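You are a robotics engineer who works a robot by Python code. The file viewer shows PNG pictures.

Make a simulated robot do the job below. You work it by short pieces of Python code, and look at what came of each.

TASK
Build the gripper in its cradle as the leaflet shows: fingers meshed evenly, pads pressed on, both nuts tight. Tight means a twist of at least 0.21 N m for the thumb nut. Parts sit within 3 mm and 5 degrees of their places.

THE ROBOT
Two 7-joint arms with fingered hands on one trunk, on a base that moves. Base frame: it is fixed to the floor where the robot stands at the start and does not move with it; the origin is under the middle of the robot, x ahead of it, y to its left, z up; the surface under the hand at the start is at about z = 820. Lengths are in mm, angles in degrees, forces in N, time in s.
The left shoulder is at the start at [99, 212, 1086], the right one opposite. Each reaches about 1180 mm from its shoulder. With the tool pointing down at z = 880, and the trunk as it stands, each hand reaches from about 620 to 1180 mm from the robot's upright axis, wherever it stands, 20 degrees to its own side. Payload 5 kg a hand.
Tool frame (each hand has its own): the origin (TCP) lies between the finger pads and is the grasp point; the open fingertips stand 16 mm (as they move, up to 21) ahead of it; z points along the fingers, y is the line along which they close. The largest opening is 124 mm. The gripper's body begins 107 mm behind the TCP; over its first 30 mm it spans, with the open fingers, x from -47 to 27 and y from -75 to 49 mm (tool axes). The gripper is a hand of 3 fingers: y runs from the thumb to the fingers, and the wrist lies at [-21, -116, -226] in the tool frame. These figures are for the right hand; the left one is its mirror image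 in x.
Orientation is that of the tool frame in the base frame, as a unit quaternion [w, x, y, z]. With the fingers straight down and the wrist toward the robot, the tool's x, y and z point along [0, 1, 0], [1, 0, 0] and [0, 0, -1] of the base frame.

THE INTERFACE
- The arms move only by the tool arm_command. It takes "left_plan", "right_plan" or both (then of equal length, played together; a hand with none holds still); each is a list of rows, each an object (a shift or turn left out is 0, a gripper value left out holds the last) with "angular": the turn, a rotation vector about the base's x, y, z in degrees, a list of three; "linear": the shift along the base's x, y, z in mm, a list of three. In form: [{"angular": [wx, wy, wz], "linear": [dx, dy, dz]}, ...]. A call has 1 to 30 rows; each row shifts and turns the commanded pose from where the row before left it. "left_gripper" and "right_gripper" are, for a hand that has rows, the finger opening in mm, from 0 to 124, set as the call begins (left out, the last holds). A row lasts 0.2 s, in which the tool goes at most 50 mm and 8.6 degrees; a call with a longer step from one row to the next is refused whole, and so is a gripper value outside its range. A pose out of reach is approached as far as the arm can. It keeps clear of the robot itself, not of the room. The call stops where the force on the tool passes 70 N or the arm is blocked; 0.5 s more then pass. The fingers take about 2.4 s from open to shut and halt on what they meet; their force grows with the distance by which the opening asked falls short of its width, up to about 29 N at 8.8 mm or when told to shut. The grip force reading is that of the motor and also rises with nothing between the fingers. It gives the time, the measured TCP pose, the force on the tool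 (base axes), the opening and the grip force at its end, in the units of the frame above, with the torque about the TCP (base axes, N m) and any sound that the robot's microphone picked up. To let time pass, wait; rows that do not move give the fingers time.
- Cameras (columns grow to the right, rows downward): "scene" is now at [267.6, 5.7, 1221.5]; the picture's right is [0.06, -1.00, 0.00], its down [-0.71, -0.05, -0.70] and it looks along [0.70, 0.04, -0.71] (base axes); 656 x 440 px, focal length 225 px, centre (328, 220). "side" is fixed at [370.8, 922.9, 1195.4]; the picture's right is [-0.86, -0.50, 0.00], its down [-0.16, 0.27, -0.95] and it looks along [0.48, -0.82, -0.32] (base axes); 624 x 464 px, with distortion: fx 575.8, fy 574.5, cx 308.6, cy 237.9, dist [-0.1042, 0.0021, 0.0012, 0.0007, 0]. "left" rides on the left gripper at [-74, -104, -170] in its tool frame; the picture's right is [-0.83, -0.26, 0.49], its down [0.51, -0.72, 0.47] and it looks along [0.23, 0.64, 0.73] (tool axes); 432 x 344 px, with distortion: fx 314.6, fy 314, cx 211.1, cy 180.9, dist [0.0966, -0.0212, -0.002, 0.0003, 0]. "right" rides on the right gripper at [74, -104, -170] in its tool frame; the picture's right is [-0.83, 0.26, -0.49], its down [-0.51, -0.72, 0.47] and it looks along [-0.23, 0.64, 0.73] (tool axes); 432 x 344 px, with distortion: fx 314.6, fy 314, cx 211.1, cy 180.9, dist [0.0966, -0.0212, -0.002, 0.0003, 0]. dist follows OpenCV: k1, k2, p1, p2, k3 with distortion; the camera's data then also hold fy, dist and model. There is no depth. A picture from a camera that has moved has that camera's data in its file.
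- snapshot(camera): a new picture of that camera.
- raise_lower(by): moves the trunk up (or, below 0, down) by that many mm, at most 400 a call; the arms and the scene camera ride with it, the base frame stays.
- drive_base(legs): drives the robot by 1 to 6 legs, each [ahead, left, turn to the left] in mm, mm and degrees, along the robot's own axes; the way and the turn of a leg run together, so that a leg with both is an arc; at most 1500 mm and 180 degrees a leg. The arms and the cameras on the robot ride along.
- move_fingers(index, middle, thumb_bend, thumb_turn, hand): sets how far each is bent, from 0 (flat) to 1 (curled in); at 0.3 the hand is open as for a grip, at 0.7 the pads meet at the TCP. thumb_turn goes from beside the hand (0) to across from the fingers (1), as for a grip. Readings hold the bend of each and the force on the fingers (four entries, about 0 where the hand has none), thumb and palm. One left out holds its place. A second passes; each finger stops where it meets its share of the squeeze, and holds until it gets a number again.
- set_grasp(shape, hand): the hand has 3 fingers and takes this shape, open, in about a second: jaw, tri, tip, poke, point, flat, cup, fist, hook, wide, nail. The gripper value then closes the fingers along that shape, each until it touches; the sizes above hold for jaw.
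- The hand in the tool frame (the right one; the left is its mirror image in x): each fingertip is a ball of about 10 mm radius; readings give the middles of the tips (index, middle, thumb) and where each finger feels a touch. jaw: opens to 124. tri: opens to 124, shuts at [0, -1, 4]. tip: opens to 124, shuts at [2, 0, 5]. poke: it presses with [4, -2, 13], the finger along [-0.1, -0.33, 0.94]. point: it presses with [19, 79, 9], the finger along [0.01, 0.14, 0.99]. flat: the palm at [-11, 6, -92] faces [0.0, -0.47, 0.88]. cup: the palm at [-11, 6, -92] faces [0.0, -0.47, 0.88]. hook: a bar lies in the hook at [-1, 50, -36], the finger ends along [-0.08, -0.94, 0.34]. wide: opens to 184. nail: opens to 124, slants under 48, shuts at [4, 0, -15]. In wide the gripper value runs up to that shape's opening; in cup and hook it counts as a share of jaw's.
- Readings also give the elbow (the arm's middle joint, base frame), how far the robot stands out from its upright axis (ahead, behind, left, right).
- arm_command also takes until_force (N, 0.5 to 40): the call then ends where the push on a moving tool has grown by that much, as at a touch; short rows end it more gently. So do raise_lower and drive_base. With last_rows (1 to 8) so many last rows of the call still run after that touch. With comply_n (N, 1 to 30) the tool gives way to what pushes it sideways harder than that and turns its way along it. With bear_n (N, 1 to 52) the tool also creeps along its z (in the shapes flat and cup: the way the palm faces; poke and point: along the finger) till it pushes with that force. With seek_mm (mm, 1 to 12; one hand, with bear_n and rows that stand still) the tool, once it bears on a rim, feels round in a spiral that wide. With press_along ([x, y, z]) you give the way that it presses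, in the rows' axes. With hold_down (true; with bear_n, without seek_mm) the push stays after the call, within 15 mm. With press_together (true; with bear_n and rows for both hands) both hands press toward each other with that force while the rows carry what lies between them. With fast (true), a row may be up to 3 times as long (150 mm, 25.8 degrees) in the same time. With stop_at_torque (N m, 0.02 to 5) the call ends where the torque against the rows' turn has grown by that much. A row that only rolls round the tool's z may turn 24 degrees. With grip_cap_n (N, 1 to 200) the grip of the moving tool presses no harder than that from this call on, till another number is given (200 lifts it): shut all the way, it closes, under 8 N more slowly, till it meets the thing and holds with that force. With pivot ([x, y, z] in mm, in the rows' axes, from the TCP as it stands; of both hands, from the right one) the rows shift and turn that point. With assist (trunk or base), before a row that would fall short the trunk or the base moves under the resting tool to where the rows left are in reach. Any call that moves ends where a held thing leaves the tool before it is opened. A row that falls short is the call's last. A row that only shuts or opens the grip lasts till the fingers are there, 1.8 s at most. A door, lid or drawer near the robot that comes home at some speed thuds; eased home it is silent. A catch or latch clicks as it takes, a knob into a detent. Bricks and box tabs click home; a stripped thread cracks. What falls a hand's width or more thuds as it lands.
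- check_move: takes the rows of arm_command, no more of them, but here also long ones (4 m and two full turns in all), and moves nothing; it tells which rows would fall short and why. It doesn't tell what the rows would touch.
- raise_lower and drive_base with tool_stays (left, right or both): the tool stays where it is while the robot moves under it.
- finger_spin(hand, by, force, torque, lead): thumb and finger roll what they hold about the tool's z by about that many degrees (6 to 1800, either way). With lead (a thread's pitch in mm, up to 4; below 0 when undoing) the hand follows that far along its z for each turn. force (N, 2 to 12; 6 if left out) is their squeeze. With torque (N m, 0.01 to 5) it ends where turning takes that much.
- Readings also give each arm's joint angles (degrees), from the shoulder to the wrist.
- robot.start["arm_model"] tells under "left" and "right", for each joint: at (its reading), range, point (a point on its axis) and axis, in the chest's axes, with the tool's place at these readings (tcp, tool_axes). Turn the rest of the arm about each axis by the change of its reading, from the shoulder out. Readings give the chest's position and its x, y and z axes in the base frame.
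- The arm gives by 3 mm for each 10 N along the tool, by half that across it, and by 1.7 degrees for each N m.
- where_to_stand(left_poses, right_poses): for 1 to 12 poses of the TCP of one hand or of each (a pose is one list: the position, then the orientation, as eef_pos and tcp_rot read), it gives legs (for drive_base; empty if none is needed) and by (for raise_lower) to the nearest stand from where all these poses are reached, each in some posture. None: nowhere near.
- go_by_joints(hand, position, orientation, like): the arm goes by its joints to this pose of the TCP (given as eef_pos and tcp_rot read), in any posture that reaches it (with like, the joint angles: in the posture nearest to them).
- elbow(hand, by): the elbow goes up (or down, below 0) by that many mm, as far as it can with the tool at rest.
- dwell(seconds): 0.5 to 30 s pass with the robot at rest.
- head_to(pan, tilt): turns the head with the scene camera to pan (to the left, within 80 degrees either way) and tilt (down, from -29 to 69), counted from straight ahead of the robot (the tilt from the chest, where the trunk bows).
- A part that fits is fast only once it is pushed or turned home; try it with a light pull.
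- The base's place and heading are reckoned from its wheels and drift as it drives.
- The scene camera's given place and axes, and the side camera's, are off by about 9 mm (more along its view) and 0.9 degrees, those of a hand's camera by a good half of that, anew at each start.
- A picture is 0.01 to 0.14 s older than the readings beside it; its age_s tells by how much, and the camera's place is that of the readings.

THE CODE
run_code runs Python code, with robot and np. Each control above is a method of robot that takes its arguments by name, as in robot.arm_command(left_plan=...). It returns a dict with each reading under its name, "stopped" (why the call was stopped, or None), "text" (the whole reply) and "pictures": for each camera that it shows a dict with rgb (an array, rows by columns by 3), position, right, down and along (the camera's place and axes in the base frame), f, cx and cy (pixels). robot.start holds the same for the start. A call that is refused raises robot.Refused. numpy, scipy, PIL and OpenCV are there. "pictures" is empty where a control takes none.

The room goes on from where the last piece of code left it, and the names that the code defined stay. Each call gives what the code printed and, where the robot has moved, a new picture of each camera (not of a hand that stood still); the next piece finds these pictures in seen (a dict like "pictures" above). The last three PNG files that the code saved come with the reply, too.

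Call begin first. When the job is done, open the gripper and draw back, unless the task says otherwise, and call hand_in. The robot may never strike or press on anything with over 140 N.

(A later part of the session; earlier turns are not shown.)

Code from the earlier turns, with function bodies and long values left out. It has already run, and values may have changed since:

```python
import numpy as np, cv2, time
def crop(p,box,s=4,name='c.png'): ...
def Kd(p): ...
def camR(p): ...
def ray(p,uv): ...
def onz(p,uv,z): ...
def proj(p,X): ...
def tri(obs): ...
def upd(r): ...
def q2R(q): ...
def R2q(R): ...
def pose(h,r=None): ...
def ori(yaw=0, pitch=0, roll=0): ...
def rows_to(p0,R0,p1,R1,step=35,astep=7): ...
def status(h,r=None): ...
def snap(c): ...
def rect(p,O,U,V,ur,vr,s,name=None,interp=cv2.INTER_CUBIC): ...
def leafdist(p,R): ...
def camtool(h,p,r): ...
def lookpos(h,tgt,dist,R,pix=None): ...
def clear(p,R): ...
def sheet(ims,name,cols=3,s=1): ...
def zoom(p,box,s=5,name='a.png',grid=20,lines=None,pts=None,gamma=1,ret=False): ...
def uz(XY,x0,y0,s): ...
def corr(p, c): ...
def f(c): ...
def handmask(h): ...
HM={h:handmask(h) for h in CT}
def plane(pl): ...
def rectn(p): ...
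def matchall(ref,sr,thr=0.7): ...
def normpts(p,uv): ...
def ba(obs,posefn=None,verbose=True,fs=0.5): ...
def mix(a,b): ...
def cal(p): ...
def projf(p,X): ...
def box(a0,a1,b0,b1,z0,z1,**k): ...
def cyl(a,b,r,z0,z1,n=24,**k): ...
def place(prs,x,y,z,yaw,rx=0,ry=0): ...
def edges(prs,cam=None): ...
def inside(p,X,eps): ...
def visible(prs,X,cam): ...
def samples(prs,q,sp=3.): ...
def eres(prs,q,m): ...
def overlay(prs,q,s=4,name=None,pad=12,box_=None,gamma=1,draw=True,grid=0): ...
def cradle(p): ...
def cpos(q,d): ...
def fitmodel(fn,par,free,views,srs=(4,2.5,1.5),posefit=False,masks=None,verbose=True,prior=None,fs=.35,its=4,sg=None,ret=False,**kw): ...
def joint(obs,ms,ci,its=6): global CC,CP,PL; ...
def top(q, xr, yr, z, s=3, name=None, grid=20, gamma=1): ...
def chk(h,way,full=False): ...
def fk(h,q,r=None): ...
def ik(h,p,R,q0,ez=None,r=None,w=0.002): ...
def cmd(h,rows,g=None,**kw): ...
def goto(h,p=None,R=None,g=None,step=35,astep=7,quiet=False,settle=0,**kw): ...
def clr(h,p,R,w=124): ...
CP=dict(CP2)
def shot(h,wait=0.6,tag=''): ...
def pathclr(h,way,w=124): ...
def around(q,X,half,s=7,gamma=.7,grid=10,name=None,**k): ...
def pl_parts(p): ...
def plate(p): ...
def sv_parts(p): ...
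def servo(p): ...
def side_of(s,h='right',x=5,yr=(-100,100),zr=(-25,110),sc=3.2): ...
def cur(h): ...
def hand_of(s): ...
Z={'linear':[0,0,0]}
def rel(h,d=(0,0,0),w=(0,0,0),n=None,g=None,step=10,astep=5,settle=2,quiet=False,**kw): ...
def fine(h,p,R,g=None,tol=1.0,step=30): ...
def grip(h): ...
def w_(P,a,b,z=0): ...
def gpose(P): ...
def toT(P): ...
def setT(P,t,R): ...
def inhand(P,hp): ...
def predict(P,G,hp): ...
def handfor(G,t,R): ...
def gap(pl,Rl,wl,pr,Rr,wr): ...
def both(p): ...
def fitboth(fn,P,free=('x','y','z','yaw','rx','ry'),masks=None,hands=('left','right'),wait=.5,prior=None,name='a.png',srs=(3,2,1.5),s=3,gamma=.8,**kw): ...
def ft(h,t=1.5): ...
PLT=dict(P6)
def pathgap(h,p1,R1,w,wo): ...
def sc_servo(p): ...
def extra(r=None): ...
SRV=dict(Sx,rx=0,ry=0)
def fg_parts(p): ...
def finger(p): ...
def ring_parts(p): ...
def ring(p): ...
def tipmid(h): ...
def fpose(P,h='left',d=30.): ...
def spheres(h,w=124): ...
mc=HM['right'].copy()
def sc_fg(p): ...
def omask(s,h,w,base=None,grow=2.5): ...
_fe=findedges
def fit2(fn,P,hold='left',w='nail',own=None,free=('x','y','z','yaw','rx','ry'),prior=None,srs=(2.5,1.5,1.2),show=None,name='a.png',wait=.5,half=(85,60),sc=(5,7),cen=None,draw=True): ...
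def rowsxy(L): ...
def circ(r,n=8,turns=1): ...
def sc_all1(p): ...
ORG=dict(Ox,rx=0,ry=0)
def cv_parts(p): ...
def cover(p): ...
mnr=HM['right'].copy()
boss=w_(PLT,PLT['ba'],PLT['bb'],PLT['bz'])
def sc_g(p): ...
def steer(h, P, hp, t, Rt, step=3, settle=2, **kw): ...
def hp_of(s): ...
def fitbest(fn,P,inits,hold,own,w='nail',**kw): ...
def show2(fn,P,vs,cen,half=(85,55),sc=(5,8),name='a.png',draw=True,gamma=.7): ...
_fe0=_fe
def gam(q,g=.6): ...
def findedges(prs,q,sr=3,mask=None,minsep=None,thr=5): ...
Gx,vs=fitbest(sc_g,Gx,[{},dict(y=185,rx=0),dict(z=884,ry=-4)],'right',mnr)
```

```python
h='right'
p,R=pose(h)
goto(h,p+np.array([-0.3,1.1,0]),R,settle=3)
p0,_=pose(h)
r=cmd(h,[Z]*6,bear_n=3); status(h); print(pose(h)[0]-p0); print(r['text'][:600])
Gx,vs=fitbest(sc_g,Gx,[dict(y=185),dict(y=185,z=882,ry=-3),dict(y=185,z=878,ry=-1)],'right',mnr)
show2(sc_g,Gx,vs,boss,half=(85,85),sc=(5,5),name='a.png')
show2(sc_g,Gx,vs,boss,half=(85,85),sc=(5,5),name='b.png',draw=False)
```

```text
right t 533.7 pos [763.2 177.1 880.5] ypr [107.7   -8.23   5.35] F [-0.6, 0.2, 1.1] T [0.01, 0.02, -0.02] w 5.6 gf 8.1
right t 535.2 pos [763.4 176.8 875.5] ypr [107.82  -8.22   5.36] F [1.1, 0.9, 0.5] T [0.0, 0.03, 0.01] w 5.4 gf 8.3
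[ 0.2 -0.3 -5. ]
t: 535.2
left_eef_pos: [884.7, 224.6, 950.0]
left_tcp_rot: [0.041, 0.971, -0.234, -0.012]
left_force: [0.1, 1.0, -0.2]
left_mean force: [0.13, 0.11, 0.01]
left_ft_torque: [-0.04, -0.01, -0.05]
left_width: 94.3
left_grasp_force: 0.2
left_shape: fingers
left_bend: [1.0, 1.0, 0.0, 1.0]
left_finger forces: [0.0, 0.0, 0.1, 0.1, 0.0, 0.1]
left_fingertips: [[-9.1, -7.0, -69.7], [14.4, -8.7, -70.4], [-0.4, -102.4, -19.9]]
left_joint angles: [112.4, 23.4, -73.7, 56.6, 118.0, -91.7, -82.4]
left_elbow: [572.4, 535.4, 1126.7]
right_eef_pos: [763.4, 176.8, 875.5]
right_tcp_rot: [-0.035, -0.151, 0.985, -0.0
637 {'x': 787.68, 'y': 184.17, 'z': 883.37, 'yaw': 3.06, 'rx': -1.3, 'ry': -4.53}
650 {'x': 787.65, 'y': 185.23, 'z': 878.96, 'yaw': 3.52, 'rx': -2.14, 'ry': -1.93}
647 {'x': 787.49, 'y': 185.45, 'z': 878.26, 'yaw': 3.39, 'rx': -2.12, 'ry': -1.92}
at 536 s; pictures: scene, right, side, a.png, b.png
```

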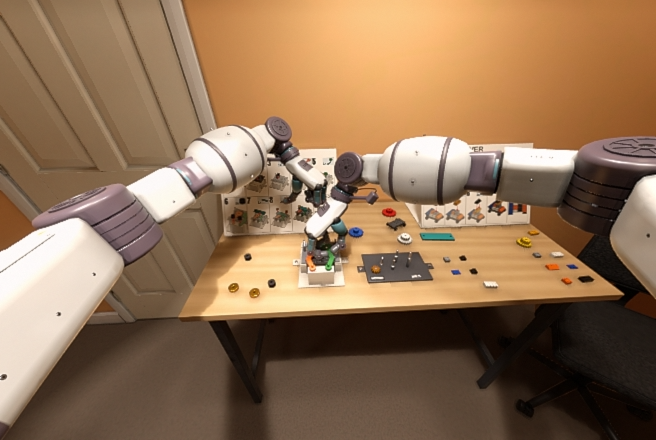

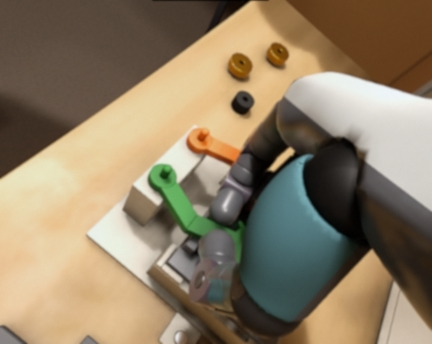

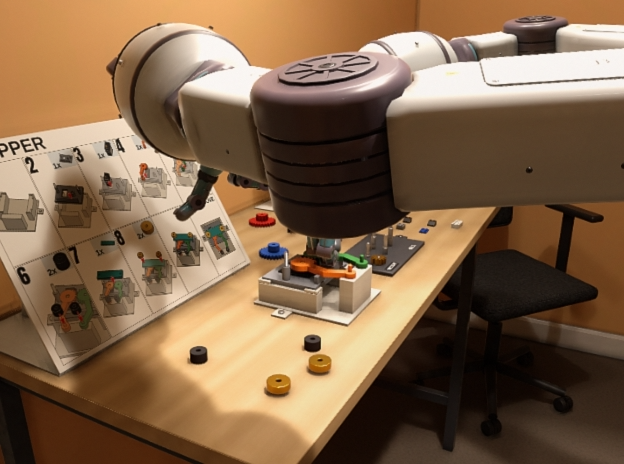

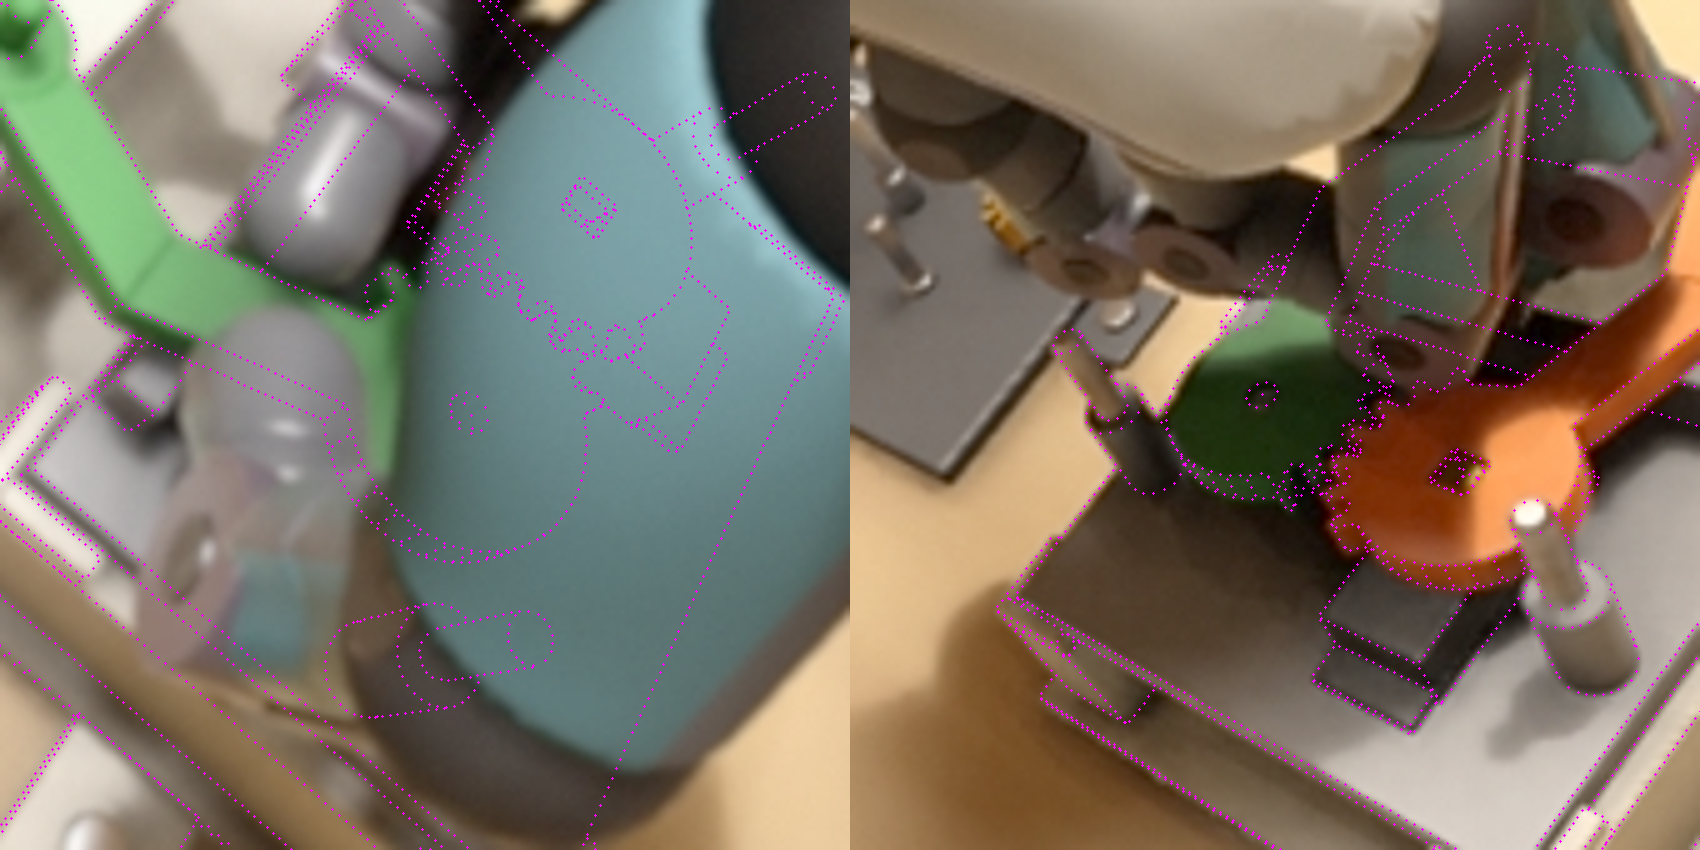

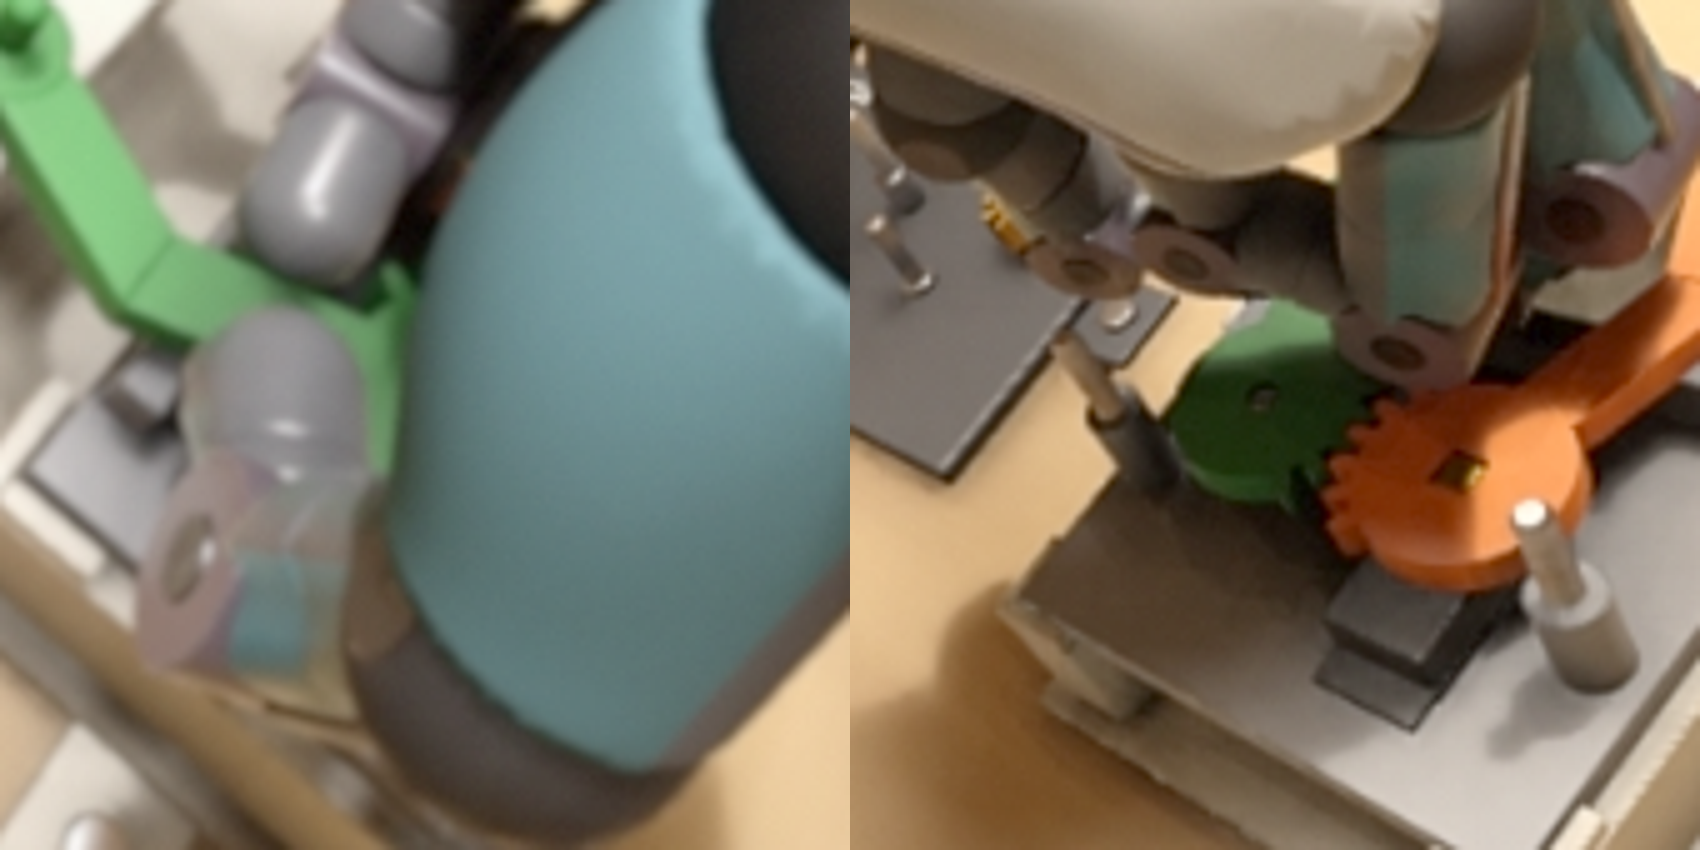

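```python
p0,_=pose(h)
r=cmd(h,[Z]*8,bear_n=4); status(h); print(pose(h)[0]-p0); print([l for l in r['text'].split('\n') if 'sound' in l or 'right_' in l])
Gx,vs=fitbest(sc_g,Gx,[{},dict(z=877,ry=-1,rx=0)],'right',mnr)
show2(sc_g,Gx,vs,boss,half=(85,85),sc=(5,5),name='b.png',draw=False)
```

```text
right t 537.4 pos [762.6 175.7 874.6] ypr [107.8   -8.13   5.23] F [0.1, -1.2, 2.7] T [0.04, 0.02, 0.01] w 6.2 gf 7.5
[-0.7 -1.1 -1. ]
['right_eef_pos: [762.6, 175.7, 874.6]', 'right_tcp_rot: [-0.034, -0.151, 0.985, -0.077]', 'right_force: [0.1, -1.2, 2.7]', 'right_mean force: [0.44, -0.22, 2.89]', 'right_ft_torque: [0.04, 0.02, 0.01]', 'right_width: 6.2', 'right_grasp_force: 7.5', 'right_shape: nail', 'right_bend: [0.74, 1.0, 0.5, 1.0]', 'right_finger forces: [7.5, 0.0, 0.0, 0.1, 8.8, 0.1]', 'right_fingertips: [[5.9, 11.7, -15.2], [-12.7, -2.7, -71.4], [2.7, -14.9, -16.7]]', 'right_touch: [[0.3, 5.0, -6.8], -, [-0.8, -6.7, -6.4]]', 'right_joint angles: [123.3, 27.3, -102.4, 85.0, 120.6, -65.7, -57.3]', 'right_elbow: [561.3, -234.3, 1194.7]']
621 {'x': 786.79, 'y': 185.07, 'z': 877.01, 'yaw': 3.97, 'rx': 0.91, 'ry': -1.28}
623 {'x': 786.7, 'y': 185.16, 'z': 876.89, 'yaw': 4.09, 'rx': 1.57, 'ry': -0.87}
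at 538 s; pictures: scene, side, b.png
```

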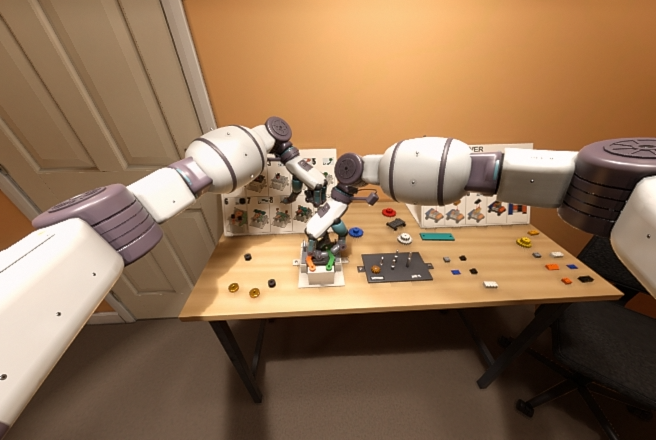

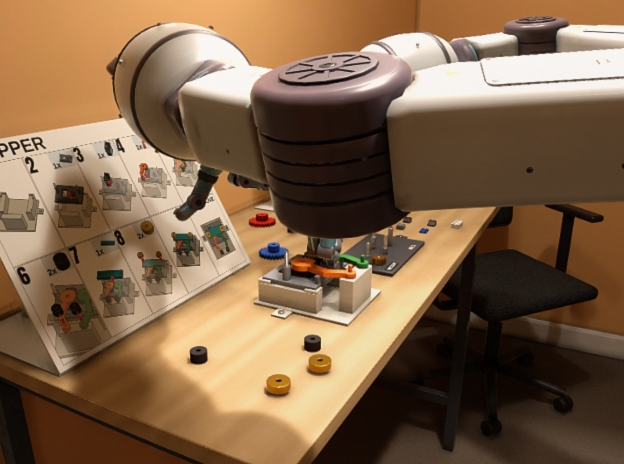

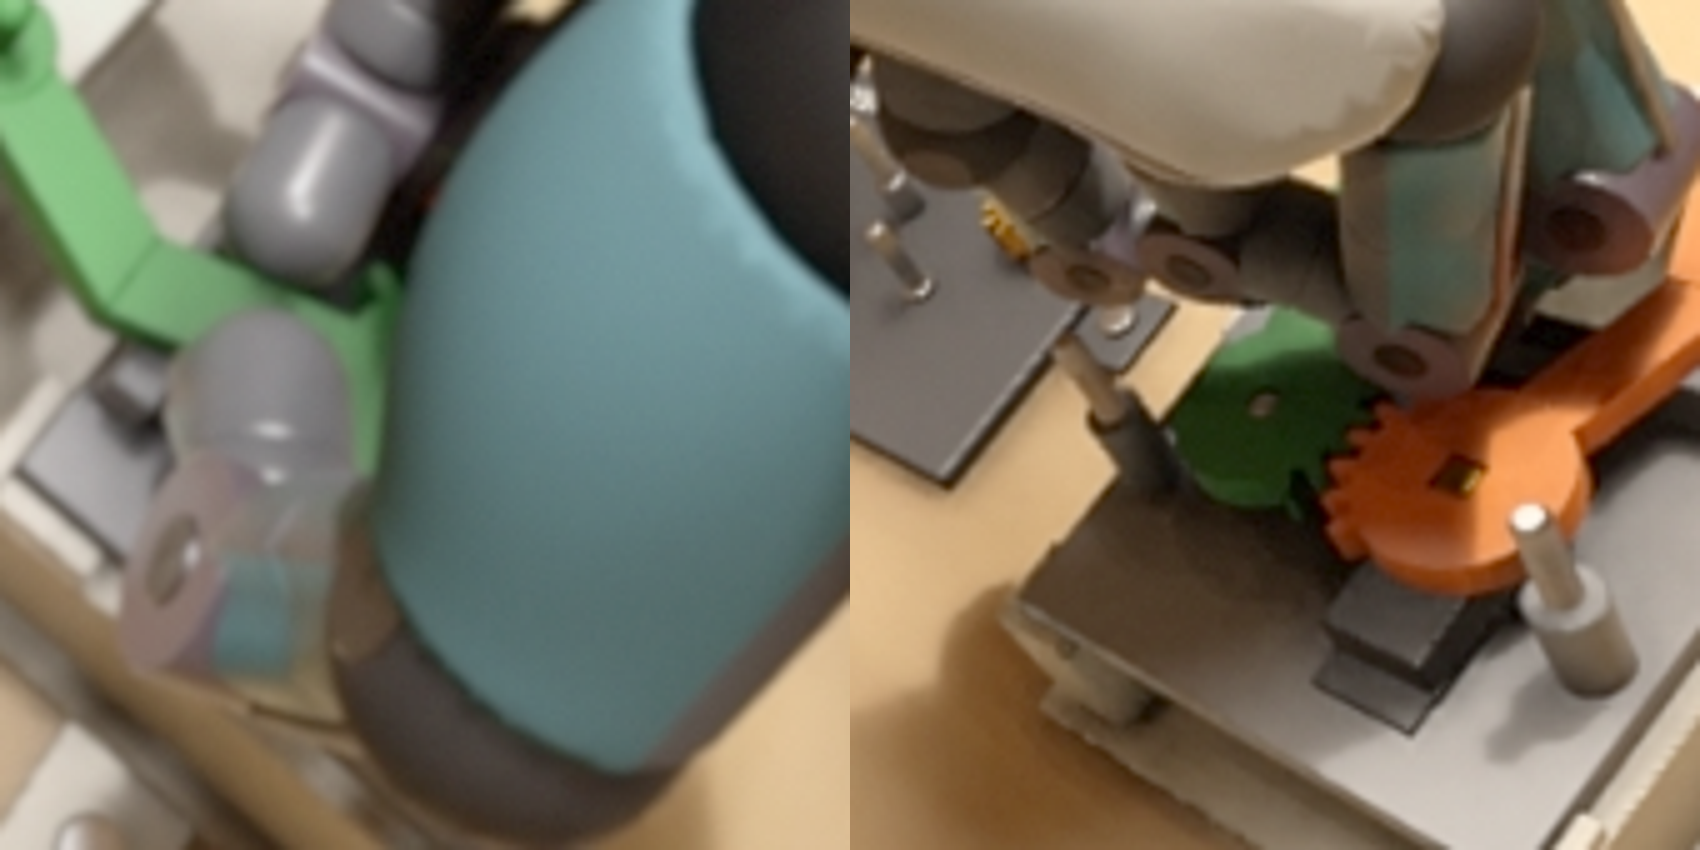

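```python
r=cmd(h,[Z]*4,g=20); status(h); grip(h)
rel(h,(0,0,14),step=4)
rel(h,(0,0,36),step=12)
a=shot('right',.5); b=shot('left',0)
mb=omask(b,'right','nail',HM['left'])
def sc_2(p):
    o=dict(ORG,**{k[2:]:v for k,v in p.items() if k.startswith('o_')})
    return cradle(CP)+plate(PLT)+servo(SRV)+finger(o)+finger({k:v for k,v in p.items() if not k.startswith('o_')})
P=dict(Gx,**{'o_'+k:ORG.get(k,0) for k in('x','y','z','yaw','rx','ry')})
P,dp=fitmodel(sc_2,P,['x','y','z','yaw','rx','ry','o_x','o_y','o_z','o_yaw','o_rx','o_ry'],[a,b],srs=(2.5,1.5,1.2),masks=[mnr,mb],posefit=True,thr=3,prior=dict(x=1.5,y=1.5,z=1.5,yaw=1.5,rx=2,ry=2,o_x=1.5,o_y=1.5,o_z=1.5,o_yaw=1.5,o_rx=2,o_ry=2))
a['dp'],b['dp']=dp
show2(sc_2,P,(a,b),(760,205,880),half=(100,85),sc=(4,5),name='a.png')
show2(sc_2,P,(a,b),(760,205,880),half=(100,85),sc=(4,5),name='b.png',draw=False)
```

```text
right t 540.0 pos [761.1 176.1 874.3] ypr [107.8   -8.     5.32] F [-0.5, 1.4, 3.5] T [0.09, 0.05, -0.03] w 21.9 gf 0.1
right w 21.9 gf 0.1 ff [3.9, 0.0, 0.0, 0.1, 0.0, 0.0] tips [[4.8, 21.3, -13.7], [-13.2, -4.1, -57.1], [3.0, -21.0, -16.4]] ['right_touch: [[3.9, 23.0, -5.0], -, -]']
right t 541.2 pos [761.7 175.1 886.1] ypr [107.81  -8.24   5.25] F [-0.6, -0.1, 1.0] T [0.0, 0.01, 0.04] w 20.4 gf 0.1
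right t 542.3 pos [762.3 174.9 922.7] ypr [107.81  -8.24   5.25] F [0.4, 0.3, 0.8] T [-0.01, 0.0, 0.02] w 20.5 gf 0.1
x=786.64(0.23) y=185.13(0.37) z=876.97(0.42) yaw=4.26(0.36) rx=0.91(0.88) ry=0.08(0.43) o_x=785.68(0.22) o_y=225.09(0.33) o_z=877.13(0.49) o_yaw=1.02(0.25) o_rx=0.12(0.63) o_ry=0.08(0.37)
 n [197, 723] med [0.26 0.23]
at 543 s; pictures: scene, right, side, a.png, b.png
```

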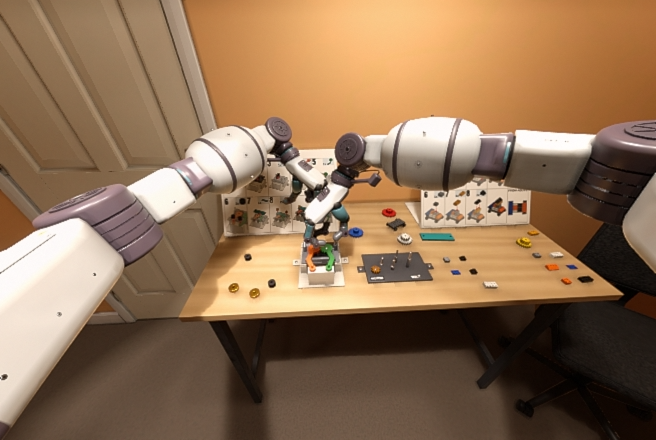

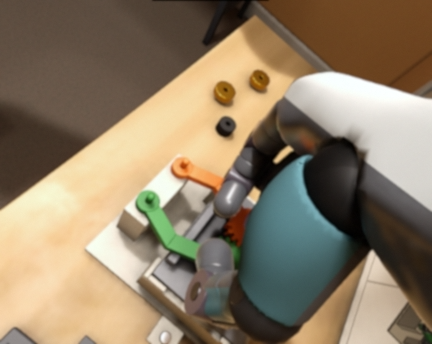

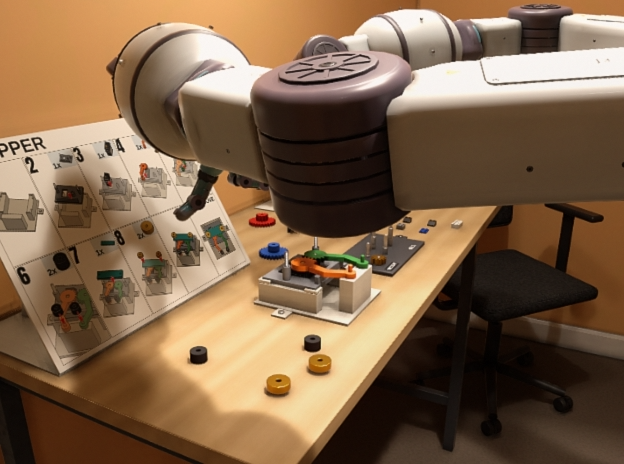

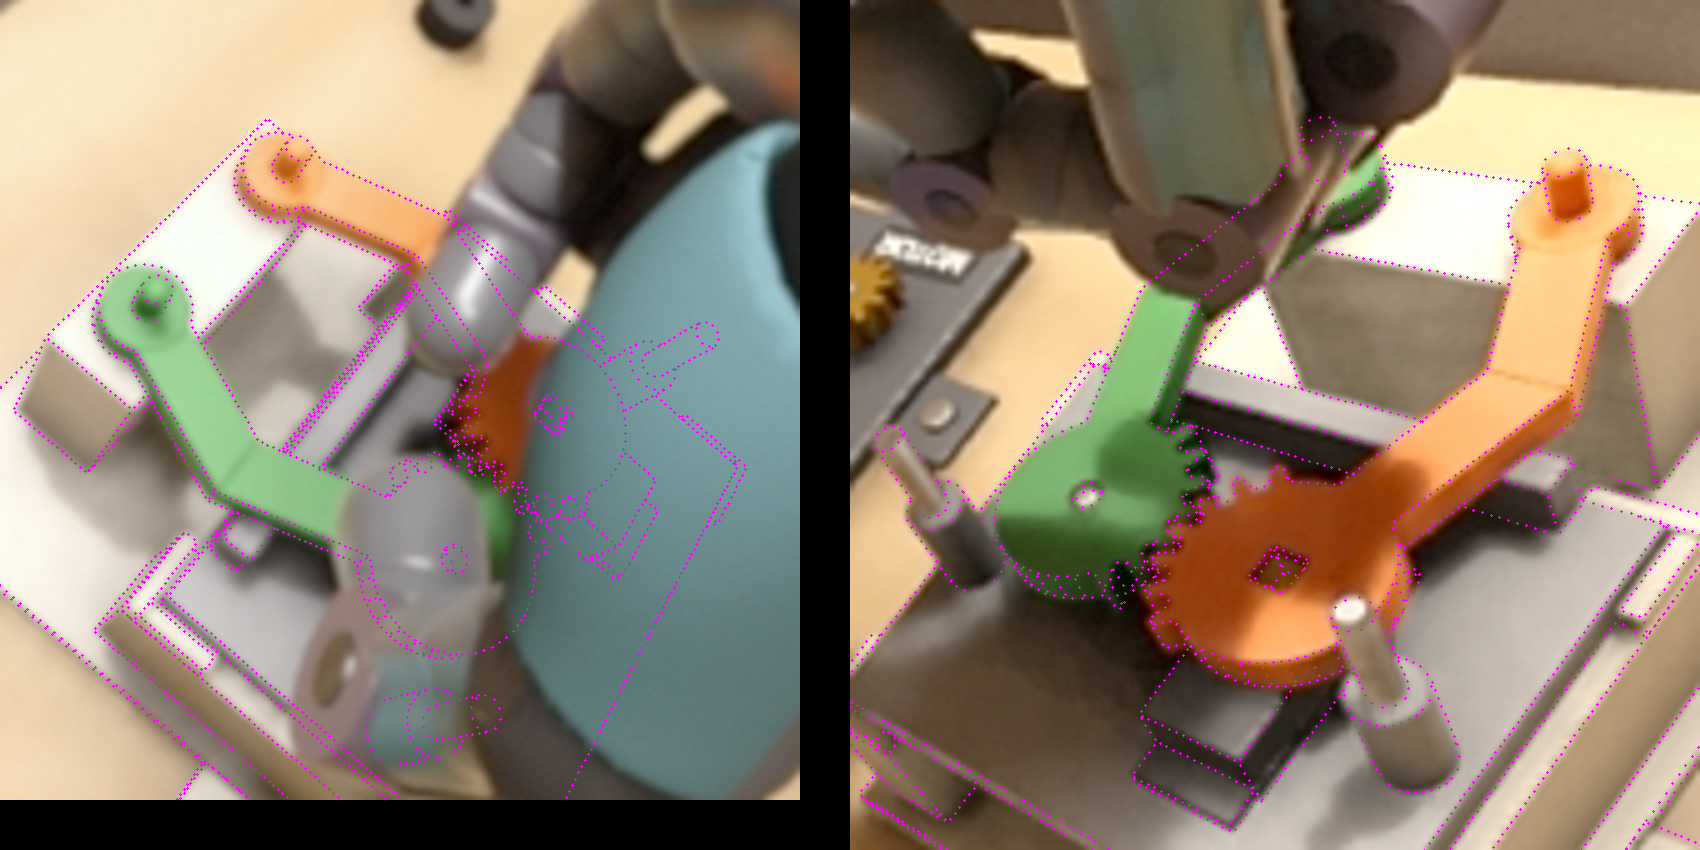

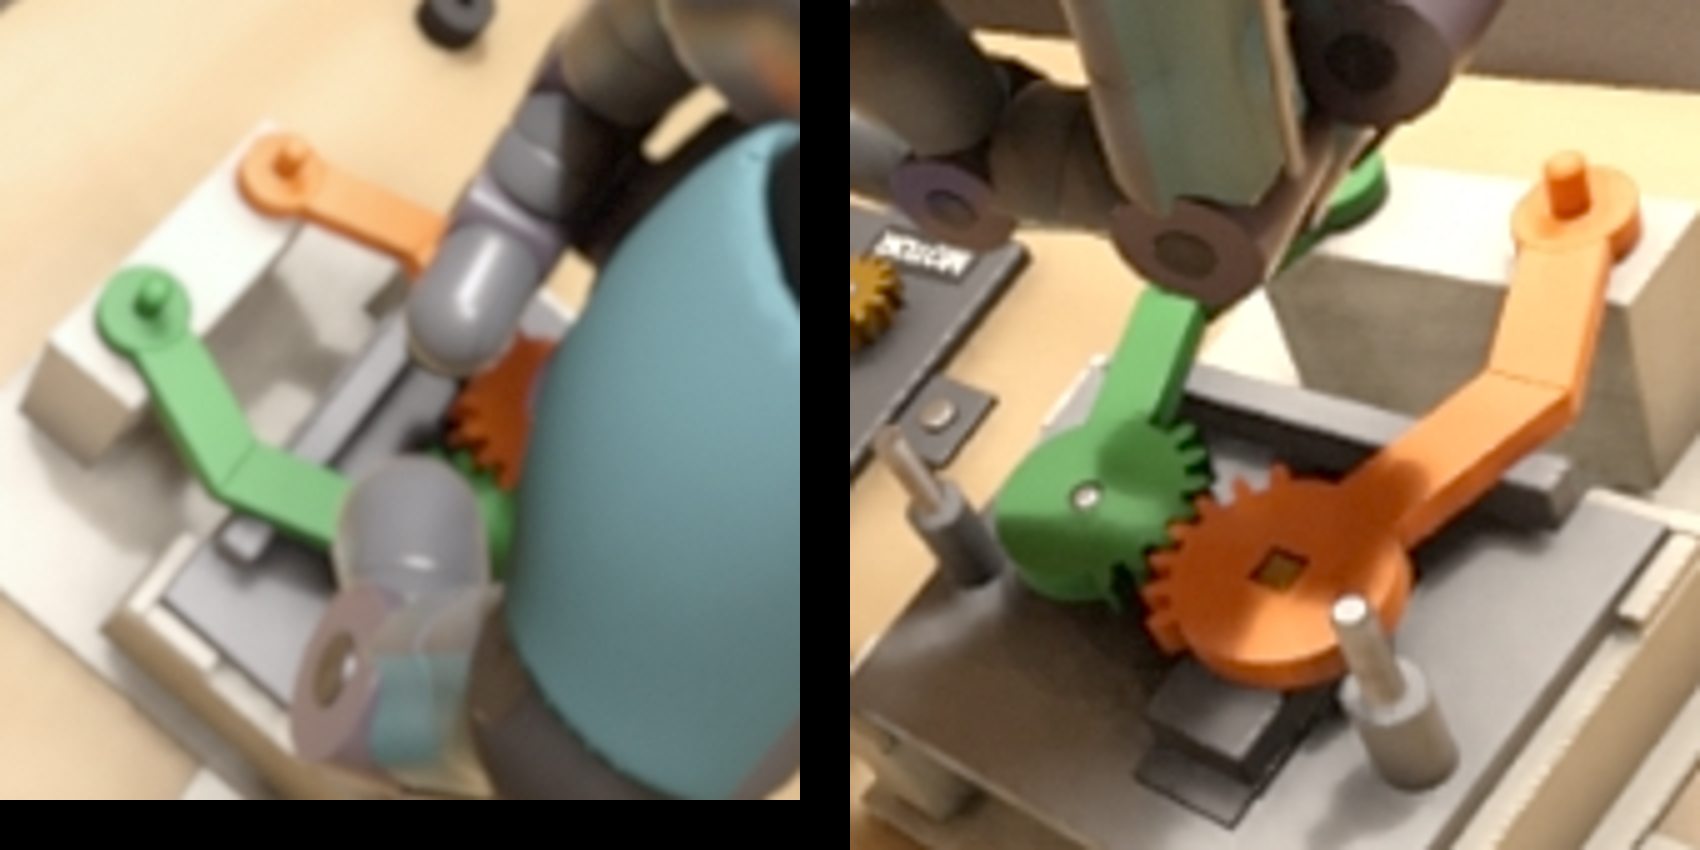

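```python
ORG=dict(ORG,**{k[2:]:v for k,v in P.items() if k.startswith('o_')}); GRN={k:v for k,v in P.items() if not k.startswith('o_')}
R1=ori(110,5)
pw=lookpos('right',(715,205,885),300,R1,(130,170)); print(pw)
p,R=pose('right')
way=[(p+[0,-10,40],R),(np.array([770,60,985.]),R1)]
pathclr('right',way,'nail'); print(pathgap('right',*way[0],'nail','curl'),pathgap('right',*way[1],'nail','curl'))
chk('right',way)
for yaw in (70,80,90,100,110,120):
    R1=ori(yaw,5); pw=lookpos('right',(708,205,885),300,R1,(130,170)); print(yaw,pw,[round(gap(np.array([708,224,885.]),ori(yl),'nail',pw,R1,'curl')) for yl in (-30,-15,0,15)],[round(gap(np.array([708,180,885.]),ori(yl),'nail',pw,R1,'curl')) for yl in (-30,-15,0,15)],clr('right',pw,R1,'curl'))
```

```text
[809.41 159.   952.86]
[762.3 165.1 962.6] {'leaf': 193, 'leaf2': 326, 'wall': 262, 'zmin': 924}
[770.  60. 985.] {'leaf': 214, 'leaf2': 246, 'wall': 262, 'zmin': 964}
36.275931623643686 36.275931623643686
right every row is in reach
70 [750.75 109.08 952.86] [34, 37, 42, 48] [-3, -3, 1, 6] {'leaf': 209, 'leaf2': 320, 'wall': 355, 'zmin': 952}
80 [766.76 117.96 952.86] [31, 33, 37, 43] [2, 0, 1, 5] {'leaf': 198, 'leaf2': 299, 'wall': 331, 'zmin': 952}
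90 [780.98 129.49 952.86] [29, 30, 33, 38] [5, 5, 4, 6] {'leaf': 189, 'leaf2': 281, 'wall': 293, 'zmin': 952}
100 [792.99 143.31 952.86] [27, 26, 28, 32] [6, 10, 9, 8] {'leaf': 182, 'leaf2': 264, 'wall': 257, 'zmin': 952}
110 [802.41 159.   952.86] [26, 24, 24, 27] [9, 11, 15, 13] {'leaf': 168, 'leaf2': 256, 'wall': 224, 'zmin': 952}
120 [808.96 176.09 952.86] [21, 22, 21, 22] [14, 14, 17, 18] {'leaf': 140, 'leaf2': 259, 'wall': 196, 'zmin': 952}
at 543 s; pictures: scene, side
```

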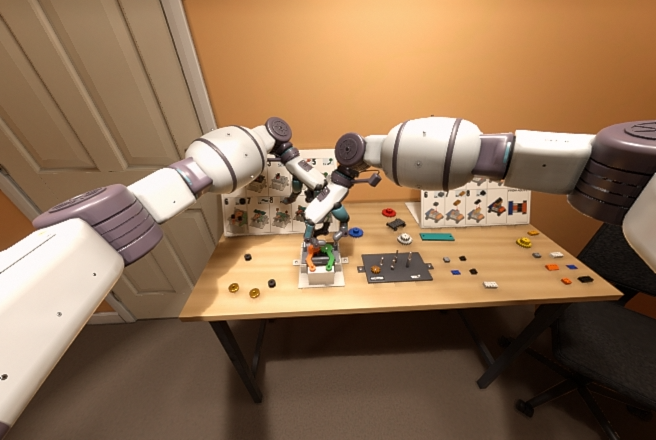

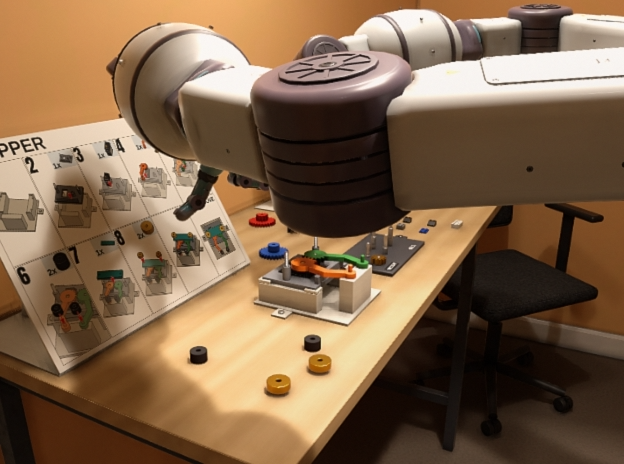

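```python
goto('right',*way[0]); goto('right',*way[1],settle=1)
upd(robot.set_grasp(shape='wide',hand='right')); upd(robot.dwell(seconds=1)); upd(robot.move_fingers(index=1,middle=1,hand='right')); upd(robot.dwell(seconds=3.5))
R1=ori(110,5); pw=lookpos('right',(745,205,885),330,R1,(130,170)); print(pw,pathgap('right',pw,R1,'curl','curl'))
a=shot('right',.5); b=shot('left',0)
mb=omask(b,'right','curl',HM['left']); ma=omask(a,'left','curl',mc)
P,dp=fitmodel(sc_2,P,['x','y','z','yaw','rx','ry','o_x','o_y','o_z','o_yaw','o_rx','o_ry'],[a,b],srs=(2.5,1.5,1.2),masks=[ma,mb],posefit=True,thr=3,prior=dict(x=1.5,y=1.5,z=1.5,yaw=1.5,rx=2,ry=2,o_x=1.5,o_y=1.5,o_z=1.5,o_yaw=1.5,o_rx=2,o_ry=2))
a['dp'],b['dp']=dp
show2(sc_2,P,(a,b),(760,205,880),half=(85,100),sc=(4,5),name='a.png')
show2(sc_2,P,(a,b),(760,205,880),half=(85,100),sc=(4,5),name='b.png',draw=False)
```

```text
right t 543.6 pos [762.  164.9 963.4] ypr [107.7   -8.25   5.24] F [0.6, -0.4, 0.4] T [-0.01, 0.0, 0.0] w 20.5 gf 0.2
right t 545.3 pos [769.5  60.3 984.7] ypr [109.82   5.05   0.28] F [-0.2, -0.1, -0.2] T [0.02, -0.02, -0.02] w 20.5 gf 0.0
[846.04 140.73 975.71] -5.425867315549912
x=786.70(0.17) y=185.13(0.26) z=876.72(0.27) yaw=4.51(0.23) rx=0.72(0.66) ry=-0.15(0.25) o_x=785.75(0.28) o_y=225.09(0.41) o_z=877.17(0.62) o_yaw=1.10(0.27) o_rx=-0.31(0.65) o_ry=-0.01(0.40)
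 n [245, 768] med [0.28 0.23]
at 552 s; pictures: scene, right, side, a.png, b.png
```

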